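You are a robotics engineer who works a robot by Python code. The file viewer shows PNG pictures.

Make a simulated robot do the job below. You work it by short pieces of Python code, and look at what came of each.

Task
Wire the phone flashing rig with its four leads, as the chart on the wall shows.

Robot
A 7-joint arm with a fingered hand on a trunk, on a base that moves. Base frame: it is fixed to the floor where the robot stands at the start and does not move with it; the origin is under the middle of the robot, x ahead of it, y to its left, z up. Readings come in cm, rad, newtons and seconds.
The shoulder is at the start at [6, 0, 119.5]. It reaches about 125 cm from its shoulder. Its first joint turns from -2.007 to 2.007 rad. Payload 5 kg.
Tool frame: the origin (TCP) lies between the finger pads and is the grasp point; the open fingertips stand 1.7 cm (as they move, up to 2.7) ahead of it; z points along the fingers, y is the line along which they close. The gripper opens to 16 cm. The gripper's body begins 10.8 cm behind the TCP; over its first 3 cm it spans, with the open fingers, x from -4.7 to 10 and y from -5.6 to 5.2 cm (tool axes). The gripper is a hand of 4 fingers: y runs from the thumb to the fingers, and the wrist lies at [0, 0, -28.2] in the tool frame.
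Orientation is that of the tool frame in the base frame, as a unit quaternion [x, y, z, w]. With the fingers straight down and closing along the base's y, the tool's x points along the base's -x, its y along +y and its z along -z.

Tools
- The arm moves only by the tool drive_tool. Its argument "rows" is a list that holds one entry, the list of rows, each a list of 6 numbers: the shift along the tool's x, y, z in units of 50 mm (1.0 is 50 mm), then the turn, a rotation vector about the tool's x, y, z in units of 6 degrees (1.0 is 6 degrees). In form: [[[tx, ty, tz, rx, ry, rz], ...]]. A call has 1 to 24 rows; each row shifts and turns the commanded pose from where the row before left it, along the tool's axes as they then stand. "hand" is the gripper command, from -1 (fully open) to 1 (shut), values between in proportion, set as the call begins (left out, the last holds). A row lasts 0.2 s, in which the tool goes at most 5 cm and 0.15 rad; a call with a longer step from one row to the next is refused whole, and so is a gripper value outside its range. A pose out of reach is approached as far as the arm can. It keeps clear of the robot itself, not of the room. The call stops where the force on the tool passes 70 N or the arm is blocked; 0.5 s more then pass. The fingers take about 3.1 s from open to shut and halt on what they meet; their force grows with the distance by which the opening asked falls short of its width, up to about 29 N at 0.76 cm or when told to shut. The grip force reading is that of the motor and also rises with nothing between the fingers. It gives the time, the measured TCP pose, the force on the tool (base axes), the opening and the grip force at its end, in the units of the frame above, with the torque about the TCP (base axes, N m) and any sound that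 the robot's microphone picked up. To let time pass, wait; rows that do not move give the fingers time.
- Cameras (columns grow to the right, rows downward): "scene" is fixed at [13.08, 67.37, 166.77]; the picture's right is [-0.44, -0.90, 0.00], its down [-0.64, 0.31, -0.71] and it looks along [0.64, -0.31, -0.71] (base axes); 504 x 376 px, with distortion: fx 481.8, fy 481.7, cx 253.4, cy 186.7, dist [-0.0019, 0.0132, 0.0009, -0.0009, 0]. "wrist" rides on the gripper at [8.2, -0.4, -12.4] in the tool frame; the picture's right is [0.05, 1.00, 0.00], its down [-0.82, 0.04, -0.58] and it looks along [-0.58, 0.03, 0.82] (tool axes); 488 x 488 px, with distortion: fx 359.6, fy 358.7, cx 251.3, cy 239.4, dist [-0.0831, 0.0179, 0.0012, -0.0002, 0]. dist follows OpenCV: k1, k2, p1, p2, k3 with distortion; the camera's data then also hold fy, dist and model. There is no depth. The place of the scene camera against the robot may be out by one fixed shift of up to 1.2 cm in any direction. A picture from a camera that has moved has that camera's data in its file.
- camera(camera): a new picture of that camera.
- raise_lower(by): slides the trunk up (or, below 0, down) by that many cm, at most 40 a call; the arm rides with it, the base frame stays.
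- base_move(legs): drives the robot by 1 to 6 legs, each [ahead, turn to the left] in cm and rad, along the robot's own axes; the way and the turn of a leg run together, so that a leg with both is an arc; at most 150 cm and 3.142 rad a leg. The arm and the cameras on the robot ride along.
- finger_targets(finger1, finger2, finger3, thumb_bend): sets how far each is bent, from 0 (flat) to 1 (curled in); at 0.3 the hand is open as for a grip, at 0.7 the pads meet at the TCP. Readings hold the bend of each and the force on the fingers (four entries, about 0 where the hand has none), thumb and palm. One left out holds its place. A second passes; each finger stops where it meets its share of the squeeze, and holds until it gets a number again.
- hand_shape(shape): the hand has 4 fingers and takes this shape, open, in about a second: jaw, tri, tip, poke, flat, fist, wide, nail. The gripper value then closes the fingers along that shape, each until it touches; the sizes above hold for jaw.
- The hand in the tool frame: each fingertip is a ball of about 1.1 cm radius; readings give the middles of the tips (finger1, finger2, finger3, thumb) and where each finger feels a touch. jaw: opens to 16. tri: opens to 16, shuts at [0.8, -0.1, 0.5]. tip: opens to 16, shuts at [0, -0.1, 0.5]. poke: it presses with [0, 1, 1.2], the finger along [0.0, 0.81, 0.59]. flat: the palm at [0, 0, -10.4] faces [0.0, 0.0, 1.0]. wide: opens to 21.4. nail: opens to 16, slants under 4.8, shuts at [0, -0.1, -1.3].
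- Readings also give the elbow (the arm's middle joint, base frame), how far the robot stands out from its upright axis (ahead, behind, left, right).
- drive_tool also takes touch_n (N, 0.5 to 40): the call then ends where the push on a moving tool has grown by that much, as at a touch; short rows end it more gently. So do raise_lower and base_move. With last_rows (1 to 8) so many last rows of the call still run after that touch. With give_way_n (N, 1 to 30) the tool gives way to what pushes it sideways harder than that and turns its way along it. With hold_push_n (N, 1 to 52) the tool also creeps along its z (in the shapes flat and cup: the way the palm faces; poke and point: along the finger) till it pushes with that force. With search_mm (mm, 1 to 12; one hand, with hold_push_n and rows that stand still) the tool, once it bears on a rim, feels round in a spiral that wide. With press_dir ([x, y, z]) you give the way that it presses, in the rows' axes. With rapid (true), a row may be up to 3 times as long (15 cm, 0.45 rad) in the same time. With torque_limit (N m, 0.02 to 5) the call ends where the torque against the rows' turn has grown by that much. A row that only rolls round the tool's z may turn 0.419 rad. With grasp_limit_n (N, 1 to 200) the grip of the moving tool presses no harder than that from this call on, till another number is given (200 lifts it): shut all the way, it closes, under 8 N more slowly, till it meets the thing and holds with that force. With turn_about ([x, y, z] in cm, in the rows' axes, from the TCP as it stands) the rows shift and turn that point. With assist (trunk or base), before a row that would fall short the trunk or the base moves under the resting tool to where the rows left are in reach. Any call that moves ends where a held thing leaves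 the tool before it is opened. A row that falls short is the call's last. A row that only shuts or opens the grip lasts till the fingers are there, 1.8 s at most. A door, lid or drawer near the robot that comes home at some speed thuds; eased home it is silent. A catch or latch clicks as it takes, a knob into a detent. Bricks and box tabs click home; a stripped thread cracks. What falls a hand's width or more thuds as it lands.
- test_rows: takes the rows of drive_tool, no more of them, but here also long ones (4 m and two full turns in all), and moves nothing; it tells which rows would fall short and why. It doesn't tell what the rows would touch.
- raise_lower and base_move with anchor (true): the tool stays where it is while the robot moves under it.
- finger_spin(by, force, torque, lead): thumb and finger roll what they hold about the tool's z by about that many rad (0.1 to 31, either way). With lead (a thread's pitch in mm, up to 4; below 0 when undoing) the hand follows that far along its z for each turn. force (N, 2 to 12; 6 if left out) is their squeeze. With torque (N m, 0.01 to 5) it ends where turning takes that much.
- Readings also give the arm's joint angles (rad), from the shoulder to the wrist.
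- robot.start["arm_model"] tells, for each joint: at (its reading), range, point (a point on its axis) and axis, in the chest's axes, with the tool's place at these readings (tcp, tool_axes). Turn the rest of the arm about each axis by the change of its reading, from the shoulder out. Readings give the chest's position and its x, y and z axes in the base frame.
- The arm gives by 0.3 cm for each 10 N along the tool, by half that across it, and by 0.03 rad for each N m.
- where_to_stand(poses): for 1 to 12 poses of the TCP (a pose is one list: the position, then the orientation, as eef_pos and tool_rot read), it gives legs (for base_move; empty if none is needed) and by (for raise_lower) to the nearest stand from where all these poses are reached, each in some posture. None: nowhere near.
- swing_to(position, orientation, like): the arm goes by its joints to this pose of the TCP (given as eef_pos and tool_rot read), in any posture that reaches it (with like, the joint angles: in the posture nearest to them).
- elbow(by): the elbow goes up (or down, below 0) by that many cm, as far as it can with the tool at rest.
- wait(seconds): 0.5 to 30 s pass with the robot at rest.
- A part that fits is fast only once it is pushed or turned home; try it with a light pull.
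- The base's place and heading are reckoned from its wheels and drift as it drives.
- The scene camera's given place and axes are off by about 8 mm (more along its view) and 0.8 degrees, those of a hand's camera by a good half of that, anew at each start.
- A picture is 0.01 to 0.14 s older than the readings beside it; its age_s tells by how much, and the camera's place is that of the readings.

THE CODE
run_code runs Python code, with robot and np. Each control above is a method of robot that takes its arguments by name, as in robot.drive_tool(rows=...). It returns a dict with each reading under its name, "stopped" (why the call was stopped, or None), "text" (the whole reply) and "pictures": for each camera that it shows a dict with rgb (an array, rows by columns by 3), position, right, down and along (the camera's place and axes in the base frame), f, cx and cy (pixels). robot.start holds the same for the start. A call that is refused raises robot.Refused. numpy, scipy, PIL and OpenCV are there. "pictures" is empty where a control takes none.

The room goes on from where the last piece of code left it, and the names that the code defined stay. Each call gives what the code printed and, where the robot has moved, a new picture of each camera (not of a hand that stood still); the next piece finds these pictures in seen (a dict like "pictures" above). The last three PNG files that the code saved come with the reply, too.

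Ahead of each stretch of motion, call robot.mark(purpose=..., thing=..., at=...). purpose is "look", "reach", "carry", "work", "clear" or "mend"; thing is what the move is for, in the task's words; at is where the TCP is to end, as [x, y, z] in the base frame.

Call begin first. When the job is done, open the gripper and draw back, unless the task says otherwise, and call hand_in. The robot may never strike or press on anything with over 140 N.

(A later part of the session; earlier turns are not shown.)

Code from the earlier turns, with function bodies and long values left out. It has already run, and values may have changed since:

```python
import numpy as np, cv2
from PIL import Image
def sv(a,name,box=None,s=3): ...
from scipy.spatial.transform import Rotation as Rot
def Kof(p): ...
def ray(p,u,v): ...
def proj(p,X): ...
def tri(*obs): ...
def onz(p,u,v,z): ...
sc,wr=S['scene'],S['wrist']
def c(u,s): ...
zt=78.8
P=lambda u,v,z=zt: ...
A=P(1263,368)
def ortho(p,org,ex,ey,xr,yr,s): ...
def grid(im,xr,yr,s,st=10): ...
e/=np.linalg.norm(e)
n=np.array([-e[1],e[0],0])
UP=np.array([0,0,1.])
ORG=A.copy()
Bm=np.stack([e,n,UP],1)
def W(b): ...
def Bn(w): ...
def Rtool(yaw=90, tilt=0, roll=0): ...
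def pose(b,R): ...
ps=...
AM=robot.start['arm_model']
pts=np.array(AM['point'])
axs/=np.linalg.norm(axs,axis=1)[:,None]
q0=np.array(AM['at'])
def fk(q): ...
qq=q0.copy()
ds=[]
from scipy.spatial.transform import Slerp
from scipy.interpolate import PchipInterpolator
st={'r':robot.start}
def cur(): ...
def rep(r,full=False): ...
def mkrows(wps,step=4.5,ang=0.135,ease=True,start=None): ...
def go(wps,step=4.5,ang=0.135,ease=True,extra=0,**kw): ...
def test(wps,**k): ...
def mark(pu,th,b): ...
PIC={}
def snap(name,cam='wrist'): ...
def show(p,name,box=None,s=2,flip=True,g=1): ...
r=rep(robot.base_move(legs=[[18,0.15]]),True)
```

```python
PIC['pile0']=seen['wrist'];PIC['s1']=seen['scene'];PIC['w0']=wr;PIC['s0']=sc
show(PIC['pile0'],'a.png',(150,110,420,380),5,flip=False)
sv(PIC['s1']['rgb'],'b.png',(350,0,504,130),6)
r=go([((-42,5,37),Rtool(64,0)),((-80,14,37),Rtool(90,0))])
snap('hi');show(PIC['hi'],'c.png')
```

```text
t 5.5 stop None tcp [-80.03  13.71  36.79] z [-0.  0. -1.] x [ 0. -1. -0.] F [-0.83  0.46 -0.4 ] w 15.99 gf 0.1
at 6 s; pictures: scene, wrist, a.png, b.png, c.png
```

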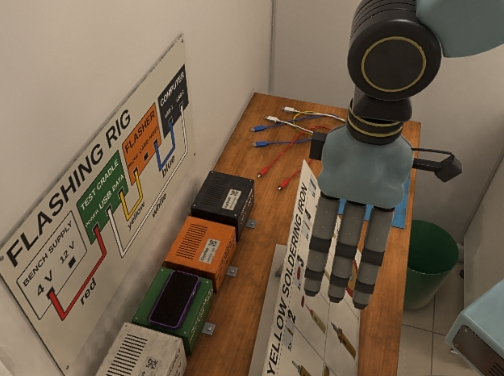

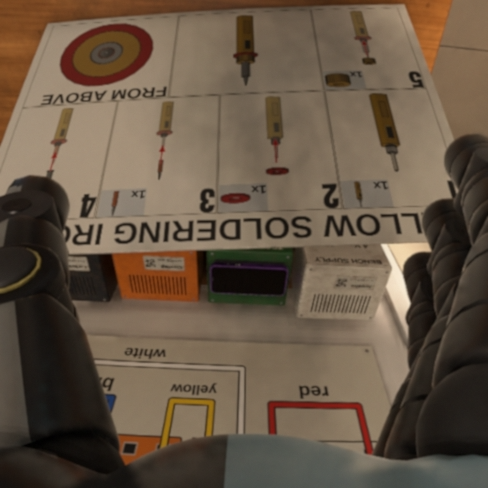

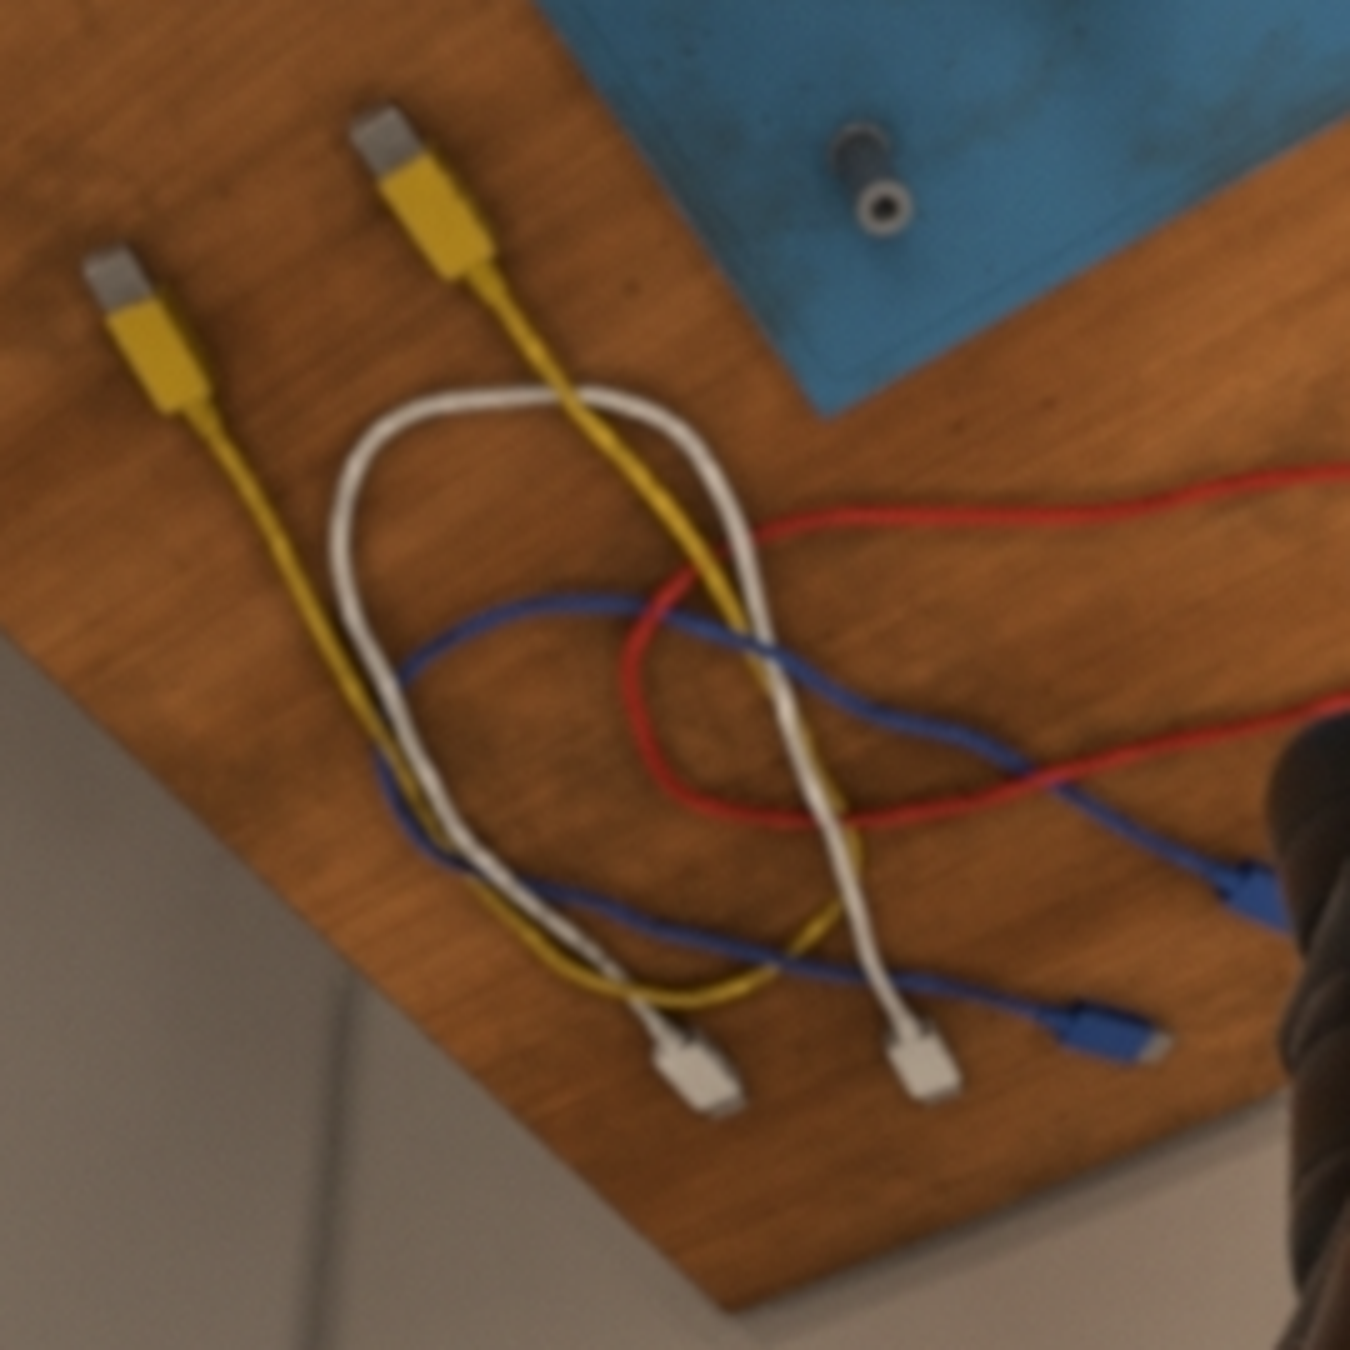

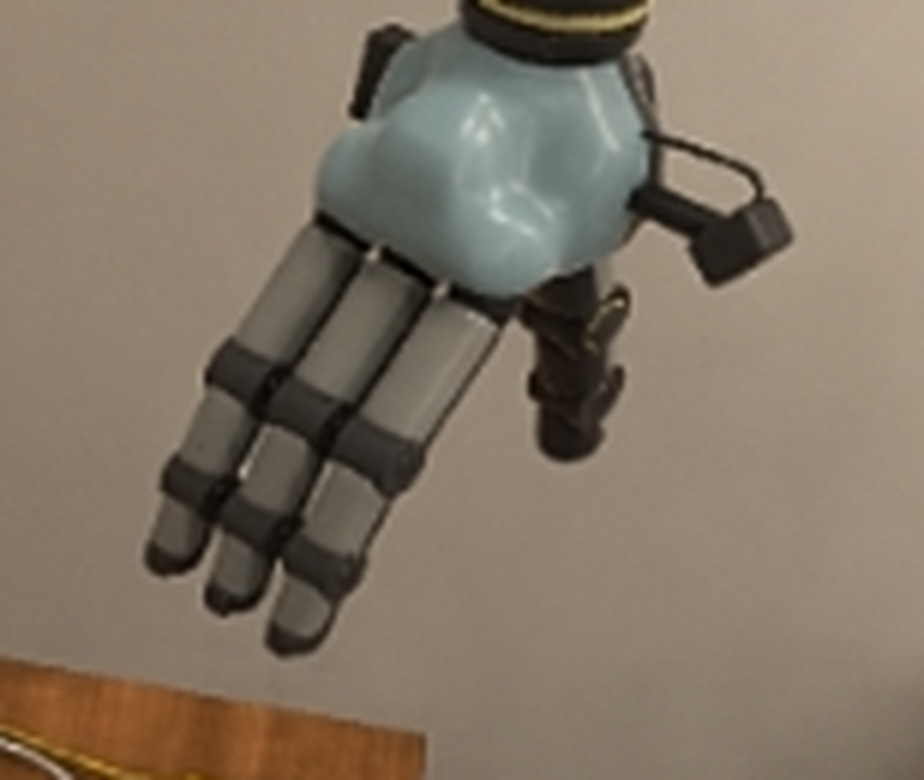

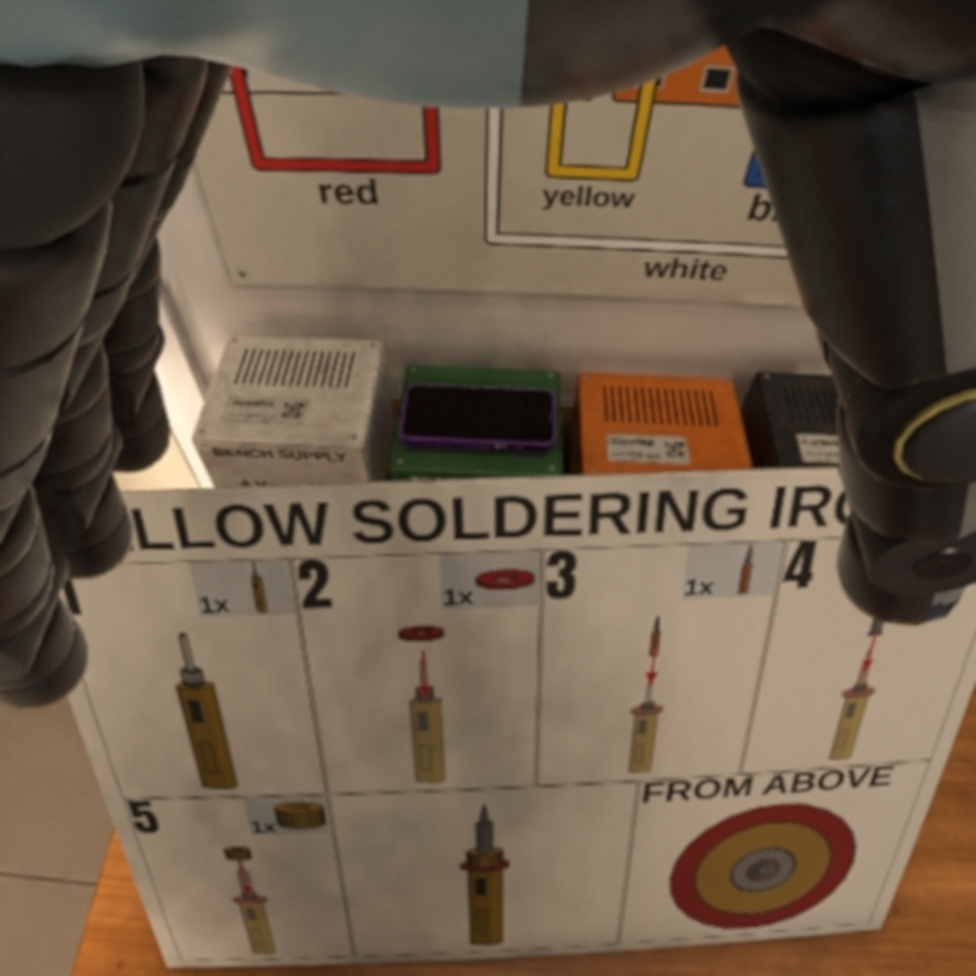

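```python
def fl(x,y,s=2,o=(0,0)): return 487-(c(x,s)+o[0]),487-(c(y,s)+o[1])
hi=PIC['hi']
prs={'brd br':((1088,768),(882,928)),'3':((898,782),(561,575)),'2':((878,945),(315,585)),'4':((921,645),(800,565)),'target':((1050,815),(763,868)),'white back r':((372,968),(381,341)),'orange back l':((496,782),(580,375)),'orange back r':((567,648),(735,379)),'black back l':((572,622),(758,373)),'green back l':((397,960),(407,365)),'white front r':((547,1020),(374,449))}
T={}
for k,(a,b) in prs.items():
    X,er=tri((sc,c(a[0],3),c(a[1],3)),(hi,*fl(*b)));T[k]=Bn(X);print(k,T[k],er)
Q=np.array([T[k] for k in('brd br','3','2','4','target')]);m=Q.mean(0);nn=np.linalg.svd(Q-m)[2][2];print(nn,(Q-m)@nn)
def onpl(p,u,v,m,nn):
    o,d=ray(p,u,v);o=Bn(o);d=d@Bm;return o+d*((m-o)@nn)/(d@nn)
print('top r',onpl(sc,c(912,3),c(479,3),m,nn))
for q in [(125,490),(835,467),(167,968),(75,710)]: print(q,onpl(hi,*fl(*q),m,nn))
for q in [(72,975),(112,830)]: print('table left',Bn(onz(hi,*fl(*q),zt)))
```

```text
brd br [-54.66   9.5    0.21] [0.37, 0.37]
3 [-76.44  20.73  22.53] [0.22, 0.22]
2 [-86.72  19.41  22.96] [0.13, 0.13]
4 [-65.84  21.81  22.18] [0.18, 0.18]
target [-63.57  11.88   5.57] [0.18, 0.18]
white back r [-89.12  49.23   9.07] [0.21, 0.21]
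orange back l [-72.61  49.03   6.21] [0.23, 0.23]
orange back r [-59.63  49.15   6.25] [0.11, 0.11]
black back l [-57.73  49.44   6.89] [0.23, 0.23]
green back l [-87.12  49.05   6.67] [0.24, 0.24]
white front r [-88.52  38.38   8.14] [0.07, 0.07]
[-0.11  0.84 -0.53] [-0.08  0.08 -0.07 -0.03  0.11]
top r [-54.28  25.26  25.1 ]
(125, 490) [-93.94  20.96  26.87]
(835, 467) [-65.35  24.26  25.91]
(167, 968) [-96.87   5.11   2.23]
(75, 710) [-98.01  14.85  18.01]
table left [-103.34    4.21    0.  ]
table left [-103.4    12.51    0.  ]
at 6 s; pictures: none, as the robot has not moved
```

```python
PIC['s2']=seen['scene'];p,R=cur()
xr,yr=(-15,15),(-5,38)
im=ortho(PIC['s2'],W(p),R[:,0],-R[:,2],xr,yr,22)
Image.fromarray(grid((255*(im/255.)**.7).astype(np.uint8),xr,yr,22,5)).save('a.png')
print(st['r']['joint angles'],Bn(st['r']['elbow']))
```

```text
[0.197, -0.091, 1.021, 2.302, 0.101, 0.888, -1.482] [-76.07 -24.75  90.16]
at 6 s; pictures: a.png
```

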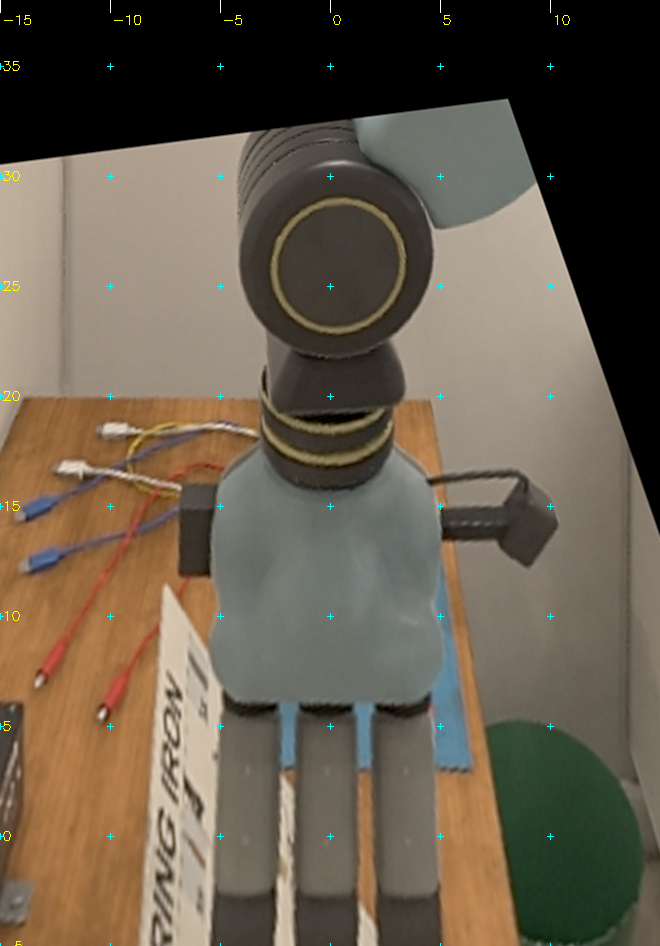

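```python
sv(sc['rgb'],'b.png',(230,230,310,376),8)
mark('look','flashing rig sockets',(-91,32,8))
r=go([((-87,31,33),None),((-91,34.5,22),None),((-91,34,13),None),((-91,32,8),Rtool(90,0))],step=4,touch_n=None) if False else go([((-87,31,33),None),((-91,34.5,22),None),((-91,34,13),None),((-91,32,8),Rtool(90,0))],step=4)
snap('L1');show(PIC['L1'],'a.png',s=3)
print(st['r']['joint angles'],Bn(st['r']['elbow']))
```

```text
t 8.7 stop None tcp [-90.54  33.52  10.22] z [-0.13  0.07 -0.99] x [-0.08 -0.99 -0.06] F [22.72 14.77 47.3 ] w 15.99 gf 0.2
[-0.414, 0.796, 0.653, 1.991, -0.775, 0.489, -0.588] [-64.62  11.38  73.16]
at 9 s; pictures: scene, wrist, b.png, a.png
```

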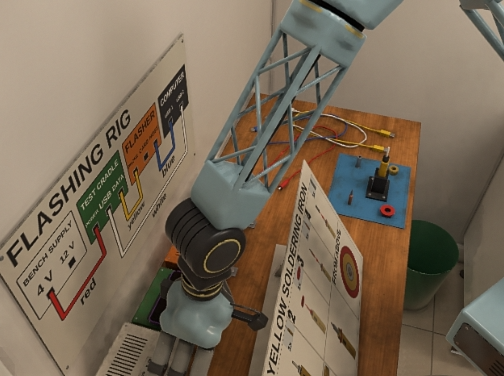

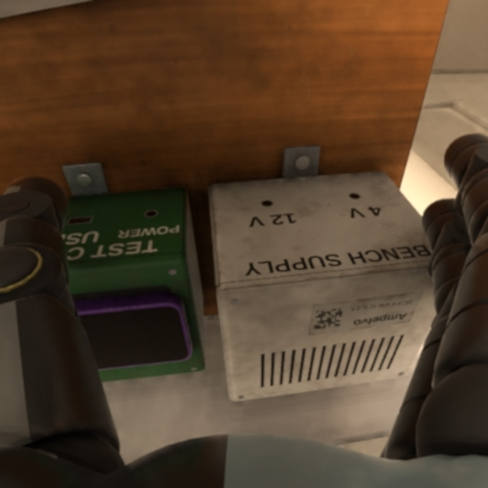

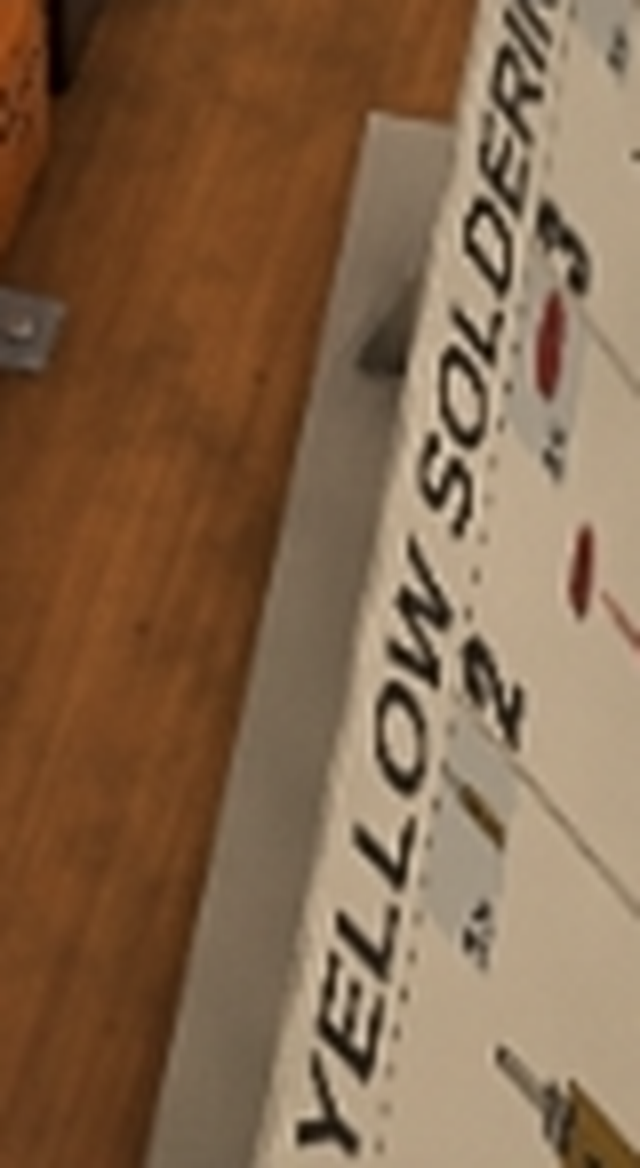

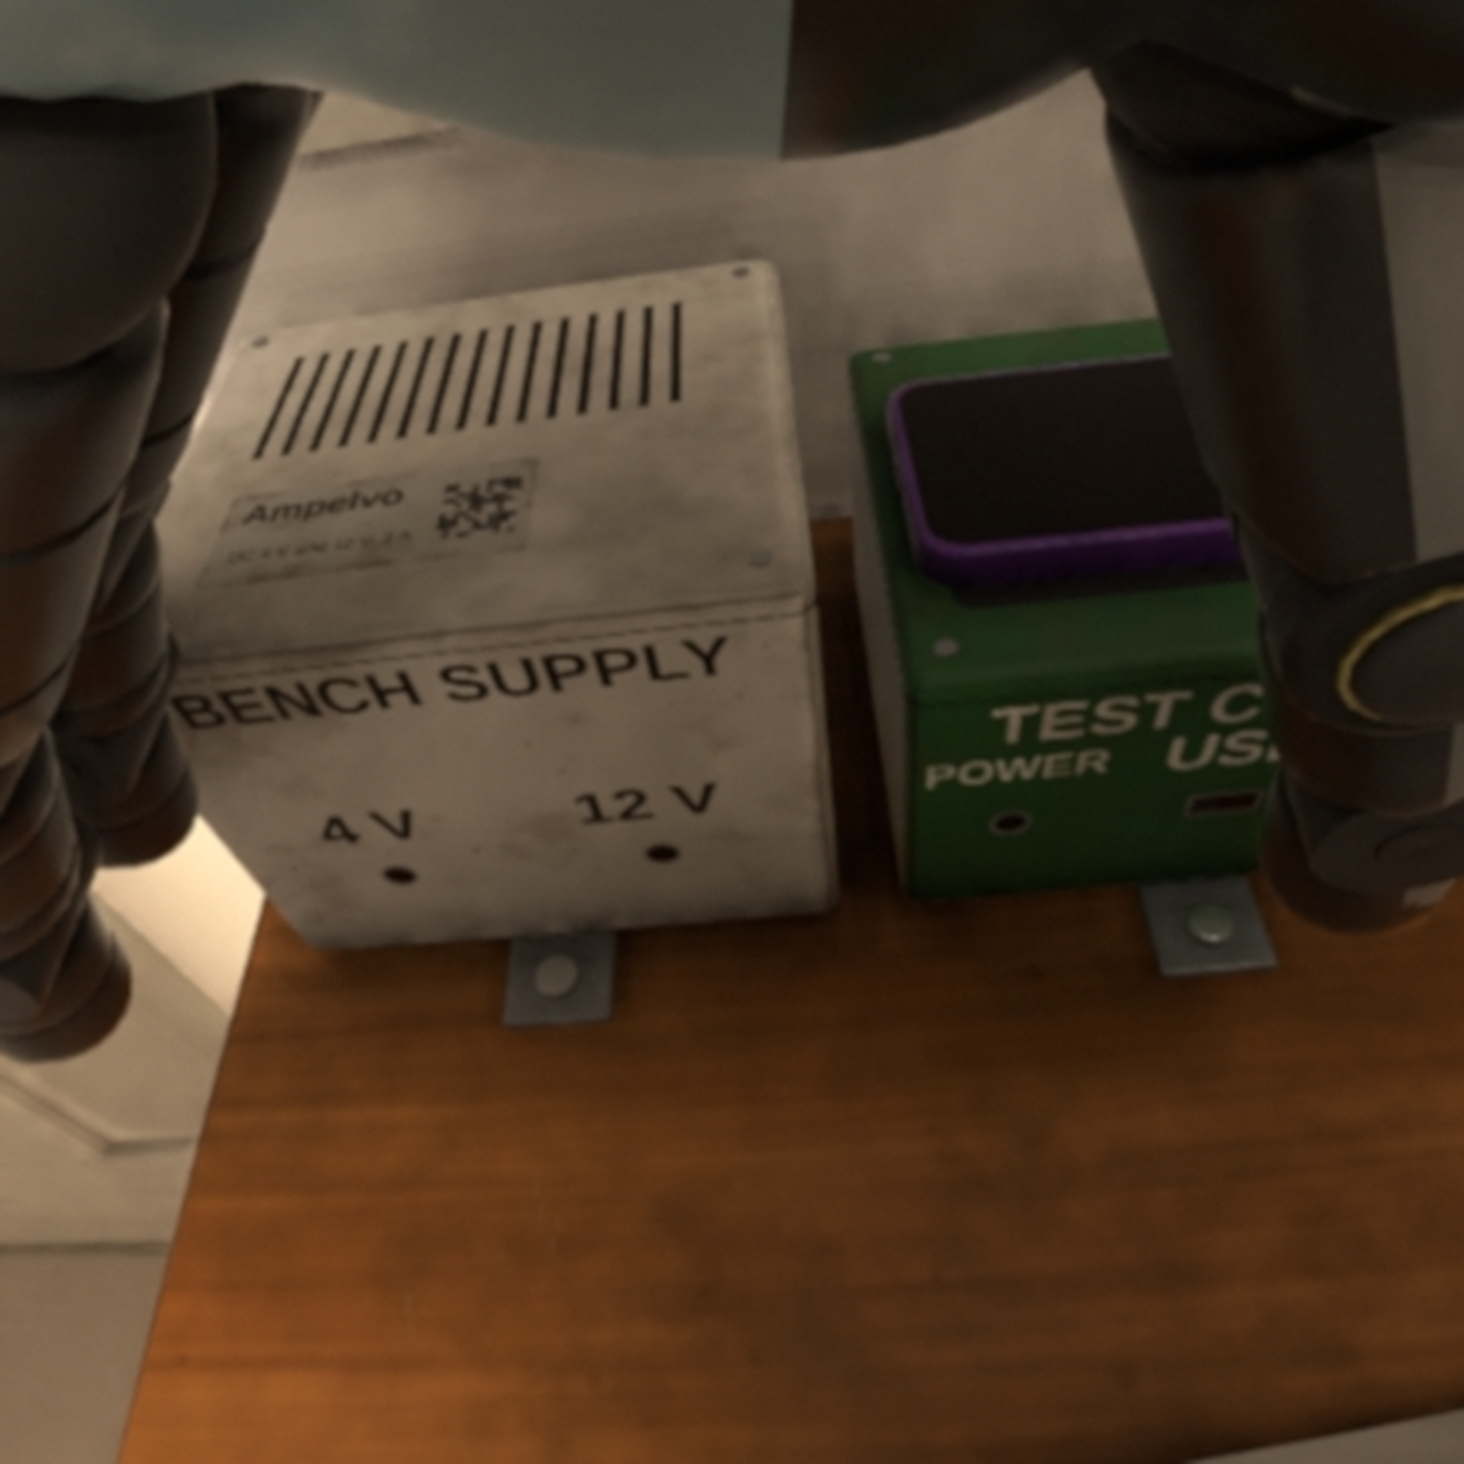

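```python
print(st['r']['text'])
mark('mend','bench supply',(-91,32,11))
r=rep(robot.drive_tool(rows=[[[0,0,-.3,0,0,0],[0,0,-.3,0,0,0]]]),True)
snap('L1');show(PIC['L1'],'a.png',s=3)
```

```text
t: 8.7
eef_pos: [50.99, 58.63, 89.02]
tool_rot: [-0.364, 0.928, 0.076, 0.004]
contact_force: [26.7, -4.6, 47.3]
torque: [4.59, 2.53, -2.35]
grip_width: 15.99
finger_force: 0.2
shape: jaw
bend: [0.3, 0.3, 0.2, 0.28]
finger forces: [0.0, 0.1, 47.7, 0.0, 0.0, 0.0]
fingertips: [[2.96, 9.03, 0.59], [0.03, 9.05, 0.55], [-2.98, 10.28, -0.02], [0.06, -9.28, 0.32]]
touch: [-, -, [-2.96, 10.3, 0.53], -]
joint angles: [-0.414, 0.796, 0.653, 1.991, -0.775, 0.489, -0.588]
elbow: [54.97, 24.77, 151.96]
joints allow a turn about the tool's z of: [5.061, -2.618]
trunk travel left (down, up): [-55.0, 44.0]
robot x, y, heading: [18.41, 1.31, 0.155]
stands out: [50.0, 31.0, 63.5, 35.0]
chest position: [18.28, 1.18, 119.46]
chest axes: [[0.9885, 0.151, -0.0003], [-0.151, 0.9885, 0.0024], [0.0007, -0.0023, 1.0]]
t 9.8 stop None tcp [-90.88  32.16  11.08] z [-0. -0. -1.] x [-0. -1.  0.] F [ 0.96 -0.89  1.7 ] w 15.99 gf 0.0
t: 9.8
eef_pos: [49.82, 57.86, 89.88]
tool_rot: [-0.398, 0.917, 0.0, -0.001]
contact_force: [0.1, -1.3, 1.7]
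torque: [0.05, 0.02, 0.03]
grip_width: 15.99
finger_force: 0.0
shape: jaw
bend: [0.3, 0.3, 0.33, 0.3]
finger forces: [0.0, 0.1, 0.1, 0.0, 0.1, 0.0]
fingertips: [[2.96, 9.03, 0.59], [0.03, 9.05, 0.55], [-3.02, 8.33, 0.94], [0.06, -9.28, 0.32]]
joint angles: [-0.478, 0.789, 0.651, 1.946, -0.757, 0.67, -0.625]
elbow: [52.91, 26.56, 152.63]
joints allow a turn about the tool's z of: [5.061, -2.618]
trunk travel left (down, up): [-55.0, 44.0]
robot x, y, heading: [18.36, 1.3, 0.157]
stands out: [48.3, 31.0, 61.1, 35.0]
chest position: [18.2, 1.53, 119.5]
chest axes: [[0.9881, 0.1535, 0.0], [-0.1535, 0.9881, -0.0001], [-0.0001, 0.0001, 1.0]]
at 10 s; pictures: scene, wrist, a.png
```

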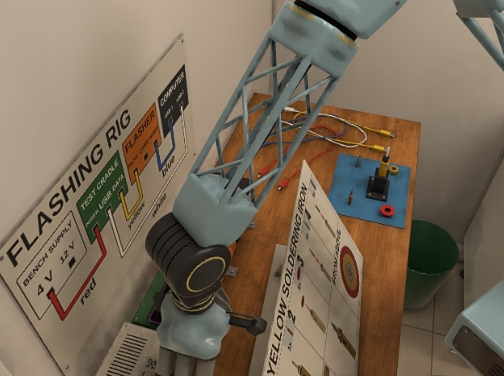

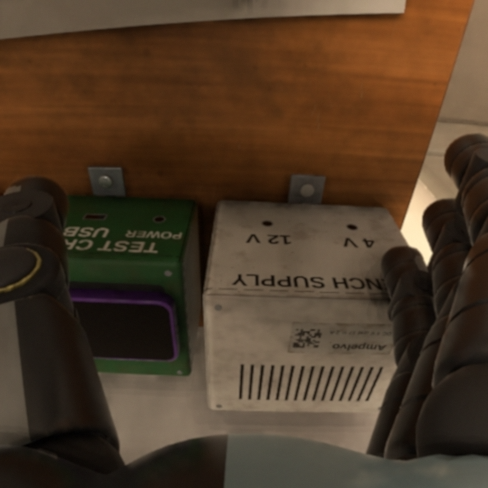

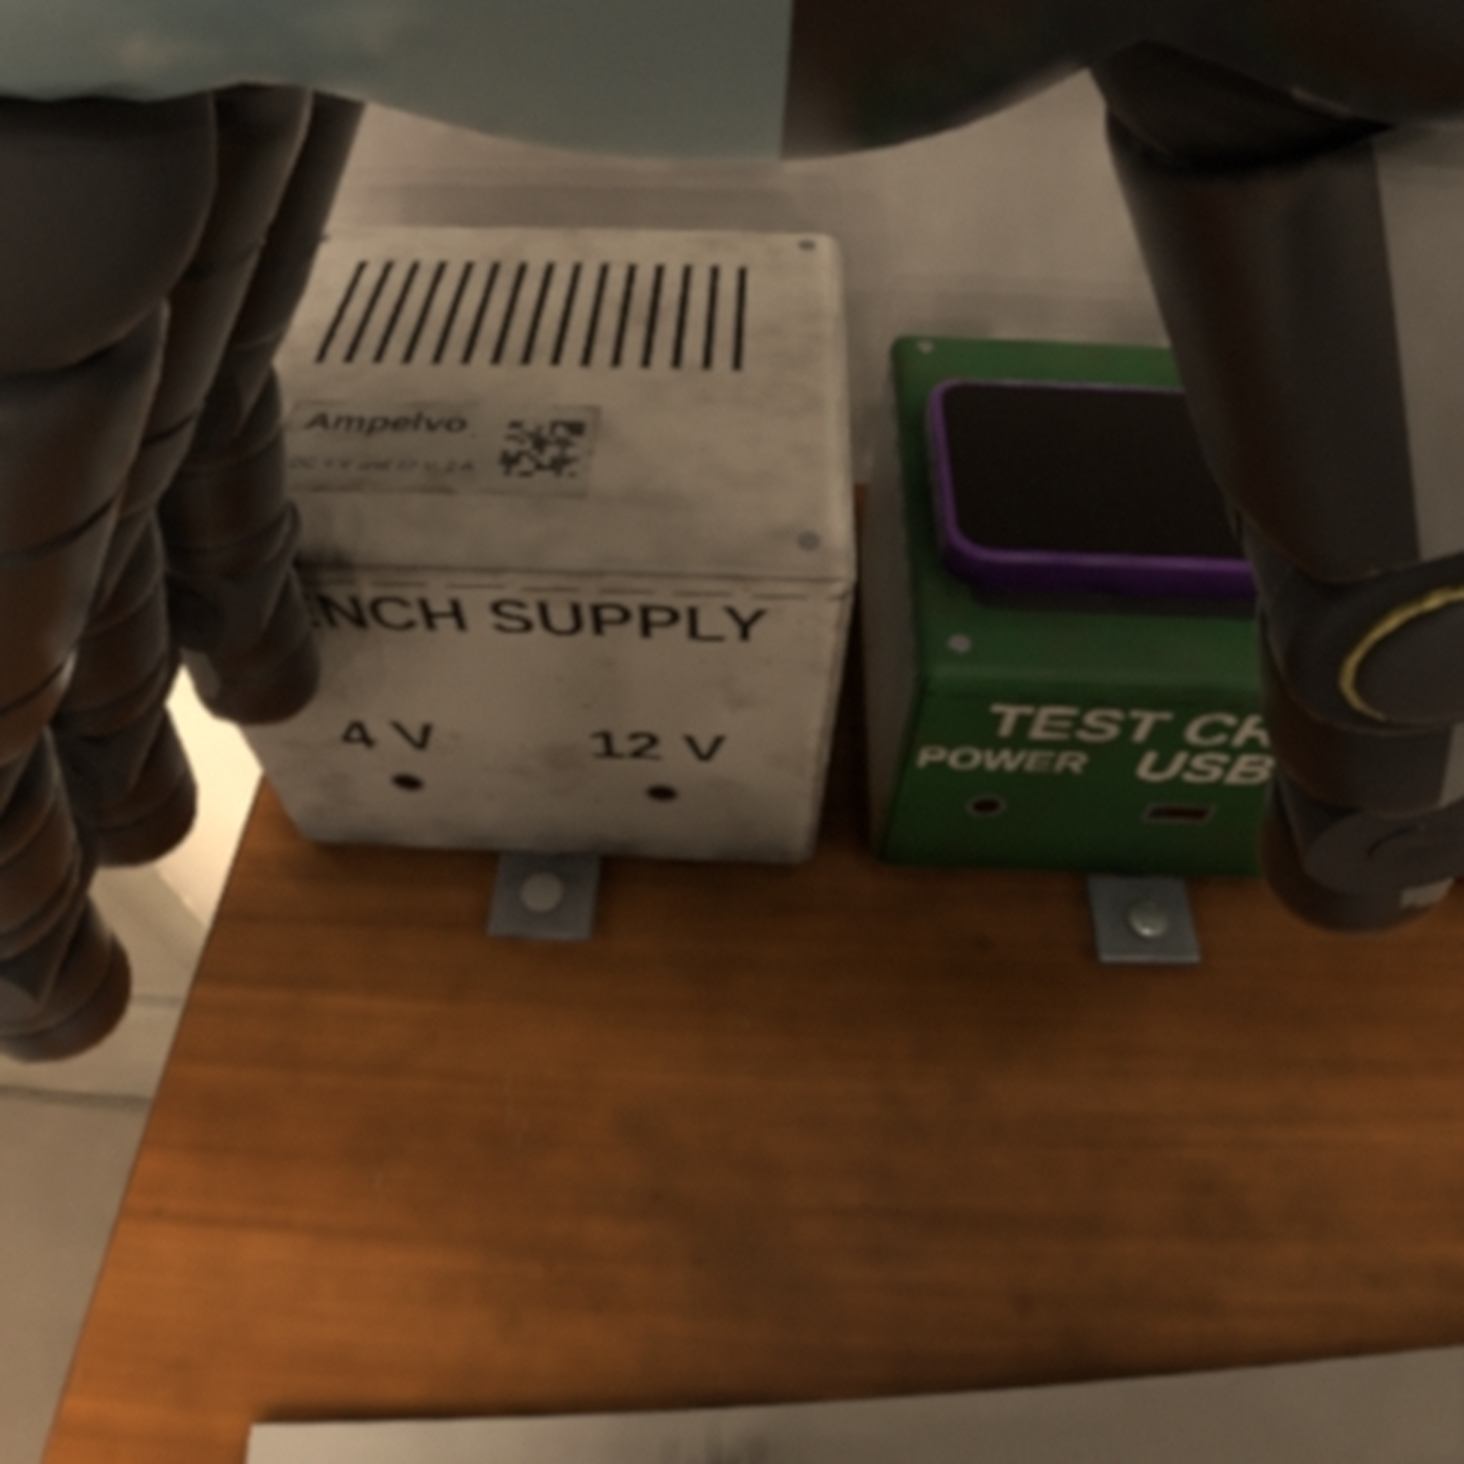

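```python
L1=PIC['L1']
def onh(p,u,v,h): return onpl(p,u,v,np.array([0,0,h]),np.array([0,0,1.]))
def onn(p,u,v,nv): return onpl(p,u,v,np.array([0,nv,0]),np.array([0,1.,0]))
for k,q in {'supply bl':(308,842),'supply br':(808,863),'green bl':(885,865),'green b':(1250,876),'screw1':(541,892),'screw2':(1148,918),'foot l':(250,1424),'foot r':(1460,1347),'edge':(45,1460),'edge2':(262,780)}.items(): print(k,onh(L1,*fl(*q,3),0))
for k,a,b in [('screw white br',(807,245),(374,346)),('screw green bl',(925,346),(413,370)),('screw green fl',(959,643),(400,461)),('screw white fr',(808,541),(364,432))]:
    X,er=tri((L1,*fl(*a,3)),(hi,*fl(*b)));print(k,Bn(X),er)
for k,q in {'4V':(407,782),'12V':(662,793),'POWER':(986,805),'USB':(1178,814),'top white':(600,575),'top green':(1100,680)}.items(): print(k,onn(L1,*fl(*q,3),37.2))
show(L1,'a.png',(280,220,440,310),9,g=.7)
```

```text
supply bl [-101.29   37.17    0.  ]
supply br [-88.62  37.19   0.  ]
green bl [-86.71  37.22   0.  ]
green b [-77.5   37.26   0.  ]
screw1 [-95.15  36.08   0.  ]
screw2 [-80.33  36.     0.  ]
foot l [-99.28  24.35   0.  ]
foot r [-75.53  26.57   0.  ]
edge [-103.1   23.4    0. ]
edge2 [-103.02   38.98    0.  ]
screw white br [-89.32  46.59  10.8 ] [0.06, 0.06]
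screw green bl [-86.4   46.45   8.45] [0.03, 0.03]
screw green fl [-86.43  37.34   8.31] [0.03, 0.03]
screw white fr [-89.28  39.46   8.81] [0.03, 0.03]
4V [-98.01  37.2    3.01]
12V [-92.15  37.2    2.98]
POWER [-84.83  37.2    2.99]
USB [-80.4  37.2   2.9]
top white [-92.98  37.2    9.97]
top green [-83.6  37.2   7.6]
at 10 s; pictures: a.png
```

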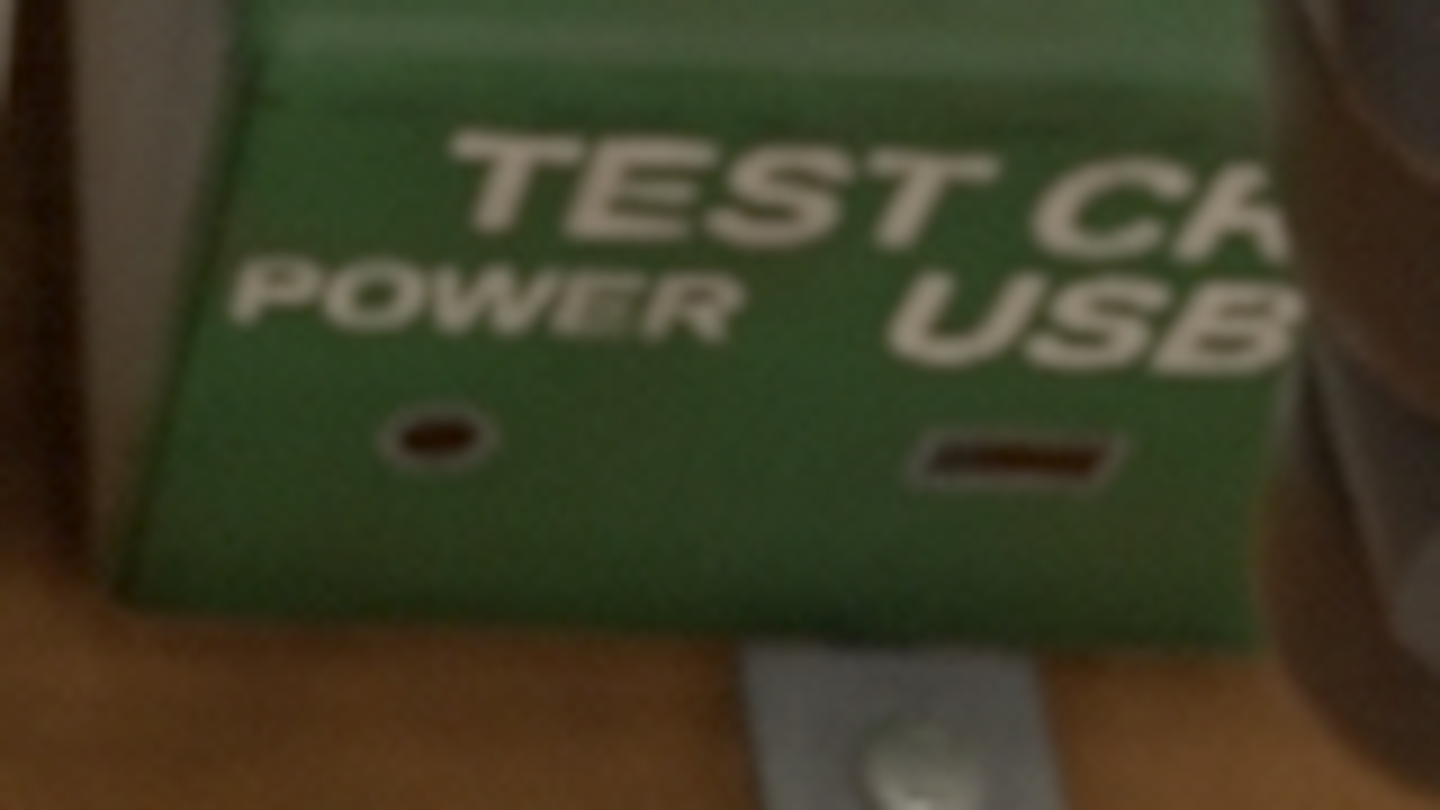

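```python
for h in (25.5,26,26.5): print(h,[onh(hi,*fl(*q),h)[:2] for q in [(125,490),(835,467)]],[onh(sc,c(a,3),c(b,3),h)[:2]-[.8,.6] for a,b in [(912,479),(786,1120)]])
print([onh(hi,*fl(*q),.5) for q in [(167,968),(882,928)]])
def sdbox(P,cen,half,R=np.eye(3)):
    q=np.abs((P-cen)@R)-half;return np.linalg.norm(np.maximum(q,0),axis=1)+np.minimum(q.max(1),0)
def aabb(P,lo,hi_): lo=np.array(lo,float);hi_=np.array(hi_,float);return sdbox(P,(lo+hi_)/2,(hi_-lo)/2)
def sdseg(P,a,b,r):
    a=np.array(a,float);b=np.array(b,float);t=np.clip((P-a)@(b-a)/((b-a)@(b-a)),0,1);return np.linalg.norm(P-a-t[:,None]*(b-a),axis=1)-r
ba=np.radians(5.4);bu=np.array([np.cos(ba),np.sin(ba),0]);bv=np.array([-np.sin(ba),np.cos(ba),0])
btop=np.array([-77.,23.1,26.2]);bbot=btop-16*bv-[0,0,26.2];bs=(btop-bbot)/np.linalg.norm(btop-bbot)
FACE=37.2
def env(P):
    d={}
    d['board']=sdbox(P,(btop+bbot)/2,np.array([23,np.linalg.norm(btop-bbot)/2,.3]),np.stack([bu,bs,np.cross(bu,bs)],1))
    d['strut']=np.minimum(*[sdseg(P,btop+bu*k+bv*1.7-[0,0,26],btop+bu*k-bv*3.3-[0,0,5],.6) for k in(-12,12)])
    d['supply']=aabb(P,(-101.5,FACE,0),(-88.4,49,10.1));d['cradle']=np.minimum(aabb(P,(-87,FACE,0),(-73.7,49,7.7)),aabb(P,(-86.5,40,0),(-73.5,47.5,9.4)))
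    d['flasher']=aabb(P,(-72.8,FACE,0),(-59.5,49,7.7));d['computer']=aabb(P,(-58.3,FACE,0),(-45,49,8.3))
    d['table']=P[:,2];d['wall']=52-P[:,1]
    d['iron']=np.minimum.reduce([sdseg(P,(-33,8.5,0),(-33,8.5,15),3),sdseg(P,(-25.5,14.5,0),(-25.5,14.5,4),.8),sdseg(P,(-40,14.7,0),(-40,14.7,5),.8)])
    return d
def handpts(tips=None):
    tips=np.array(st['r']['fingertips'] if tips is None else tips,float);S=[]
    for nm,t,y in zip(('f1','f2','f3','th'),tips,(5,5,5,-5)):
        b=np.array([t[0],y,-10.4])
        for u in np.linspace(0,1,9): S.append((nm,*(t+(b-t)*u),1.1+.3*u))
    for x in(-2.5,0,2.5):
        for y in(-3,3):
            for z in(-11.5,-14.5): S.append(('body',x,y,z,2.6))
    S+=[('cam',9,-.4,-14.2,1.7),('cam',6.5,-.4,-14.2,.8),('cam',8,-.4,-16,.6),('blk',-5.6,0,-14,1.5),('neck',0,0,-18,3.3),('neck',0,0,-21,3.5),('neck',0,0,-24,3.7),('wrist',0,0,-28.2,5.2)]
    return [s[0] for s in S],np.array([s[1:] for s in S],float)
def clear(poses,tips=None,th=2.0,skip=()):
    nm,S=handpts(tips);best={}
    for i,(p,R) in enumerate(poses):
        P=np.array(p,float)+S[:,:3]@(Bm.T@R).T
        for k,d in env(P).items():
            if k in skip: continue
            d=d-S[:,3];j=d.argmin()
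            if d[j]<best.get(k,(th,))[0]: best[k]=(round(float(d[j]),2),nm[j],i)
    return best
def path(wps,start=None,**k):
    p,R=start if start is not None else cur();out=[(p,R)]
    for r in mkrows(wps,start=start,**k):
        r=np.array(r)
        for _ in range(3):
            pass
        p1=p+Bm.T@R@r[:3]*5;R1=R@Rot.from_rotvec(r[3:]*np.radians(6)).as_matrix()
        for u in (1/3,2/3,1): out.append((p+(p1-p)*u,R@Rot.from_rotvec(u*r[3:]*np.radians(6)).as_matrix()))
        p,R=p1,R1
    return out
print(clear([cur()]))
wp=[((-90.5,32.5,13),None),((-86,35,15),None),((-77,35.6,12),None)]
print(clear(path(wp,step=3)[2:]))
```

```text
25.5 [array([-94.82,  21.9 ]), array([-65.11,  24.58])] [array([-55.52,  24.59]), array([-98.45,  20.55])]
26 [array([-94.49,  21.56]), array([-65.41,  24.18])] [array([-56.08,  24.5 ]), array([-98.66,  20.5 ])]
26.5 [array([-94.17,  21.21]), array([-65.72,  23.78])] [array([-56.64,  24.42]), array([-98.88,  20.44])]
[array([-97.51,   5.1 ,   0.5 ]), array([-54.99,   9.14,   0.5 ])]
{'board': (-0.37, 'cam', 0), 'supply': (0.88, 'f3', 0)}
{'board': (-0.46, 'cam', 0), 'supply': (1.0, 'f3', 0), 'cradle': (1.04, 'f3', 19)}
at 10 s; pictures: none, as the robot has not moved
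```

```python
wp=[((-90.5,32.8,13),None),((-85,35.2,15),None),((-71,36,15.5),Rtool(90,0))]
print(clear(path(wp,step=3)[5:]))
mark('look','flashing rig sockets',wp[-1][0])
r=go(wp,step=3)
snap('L2');show(PIC['L2'],'a.png',s=3)
```

```text
{'board': (1.09, 'cam', 0), 'supply': (1.5, 'f3', 0)}
t 12.1 stop None tcp [-71.11  36.07  15.72] z [ 0. -0. -1.] x [-0. -1.  0.] F [-0.12  0.57  0.2 ] w 15.98 gf 0.1
at 12 s; pictures: scene, wrist, a.png
```

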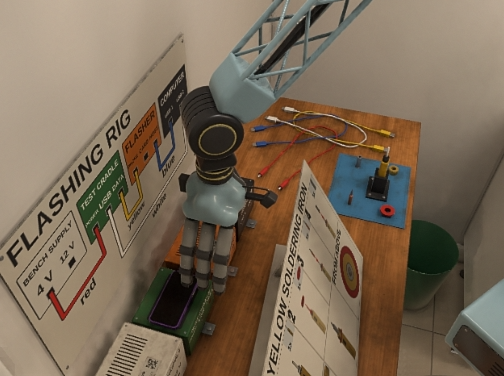

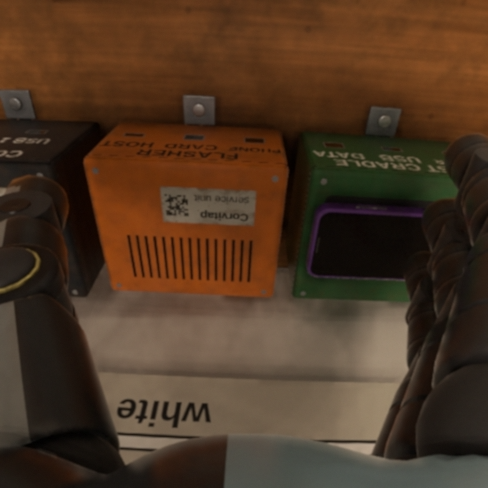

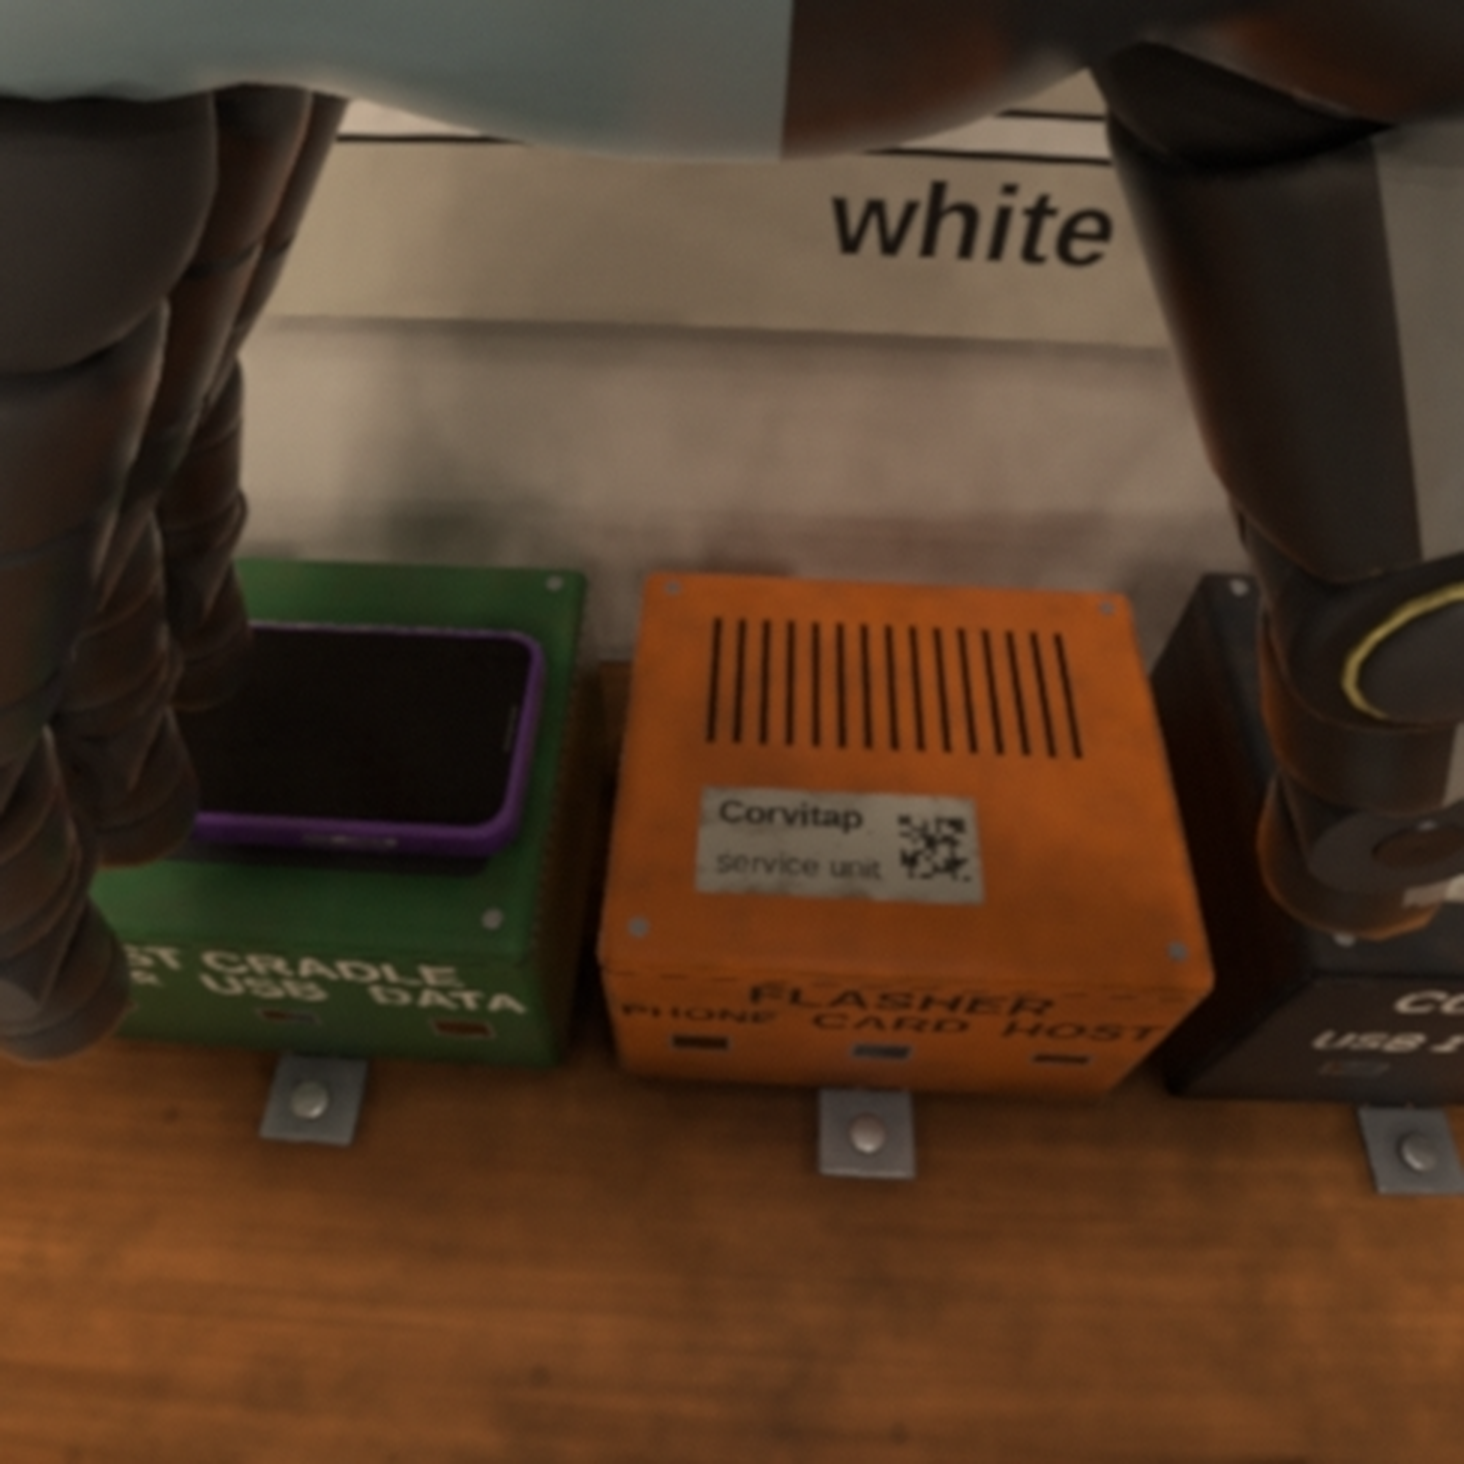

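```python
L2=PIC['L2']
for k,q in {'green br':(555,1066),'or bl':(622,1077),'or br':(1112,1100),'blk bl':(1175,1096),'screw g':(310,1100),'screw o':(868,1133),'screw b':(1418,1152)}.items(): print(k,onh(L2,*fl(*q,3),0))
for k,q in {'USB':(288,1017),'DATA':(462,1028),'PHONE':(700,1042),'CARD':(882,1052),'HOST':(1061,1058),'USB1':(1354,1068),'or top':(900,980),'blk top':(1400,972)}.items(): print(k,onn(L2,*fl(*q,3),37.2))
for k,a,b in [('USB',(1178,814),(288,1017)),('screw',(1148,918),(310,1100))]:
    X,er=tri((L1,*fl(*a,3)),(L2,*fl(*b,3)));print(k,Bn(X),er)
xr,yr=(-105,-40),(15,60)
Image.fromarray(ortho(sc,W((0,53,0)),e,UP,xr,yr,22)).save('a.png')
xr,yr=(-42,0),(3,50)
Image.fromarray(grid(ortho(PIC['pile0'],W((0,0,.6)),e,n,xr,yr,30),xr,yr,30,5)).save('b.png')
```

```text
green br [-75.12  36.98   0.  ]
or bl [-73.31  36.78   0.  ]
or br [-60.35  36.72   0.  ]
blk bl [-58.62  36.87   0.  ]
screw g [-81.47  35.65  -0.  ]
screw o [-66.85  35.62   0.  ]
screw b [-52.31  35.52   0.  ]
USB [-81.83  37.2    1.93]
DATA [-77.29  37.2    1.93]
PHONE [-71.26  37.2    1.85]
CARD [-66.67  37.2    1.72]
HOST [-62.15  37.2    1.77]
USB1 [-54.45  37.2    1.63]
or top [-66.93  37.2    6.36]
blk top [-56.54  37.2    7.65]
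USB [-80.95  36.47   4.02] [0.01, 0.01]
screw [-80.94  35.28   1.4 ] [0.01, 0.01]
at 12 s; pictures: a.png, b.png
```

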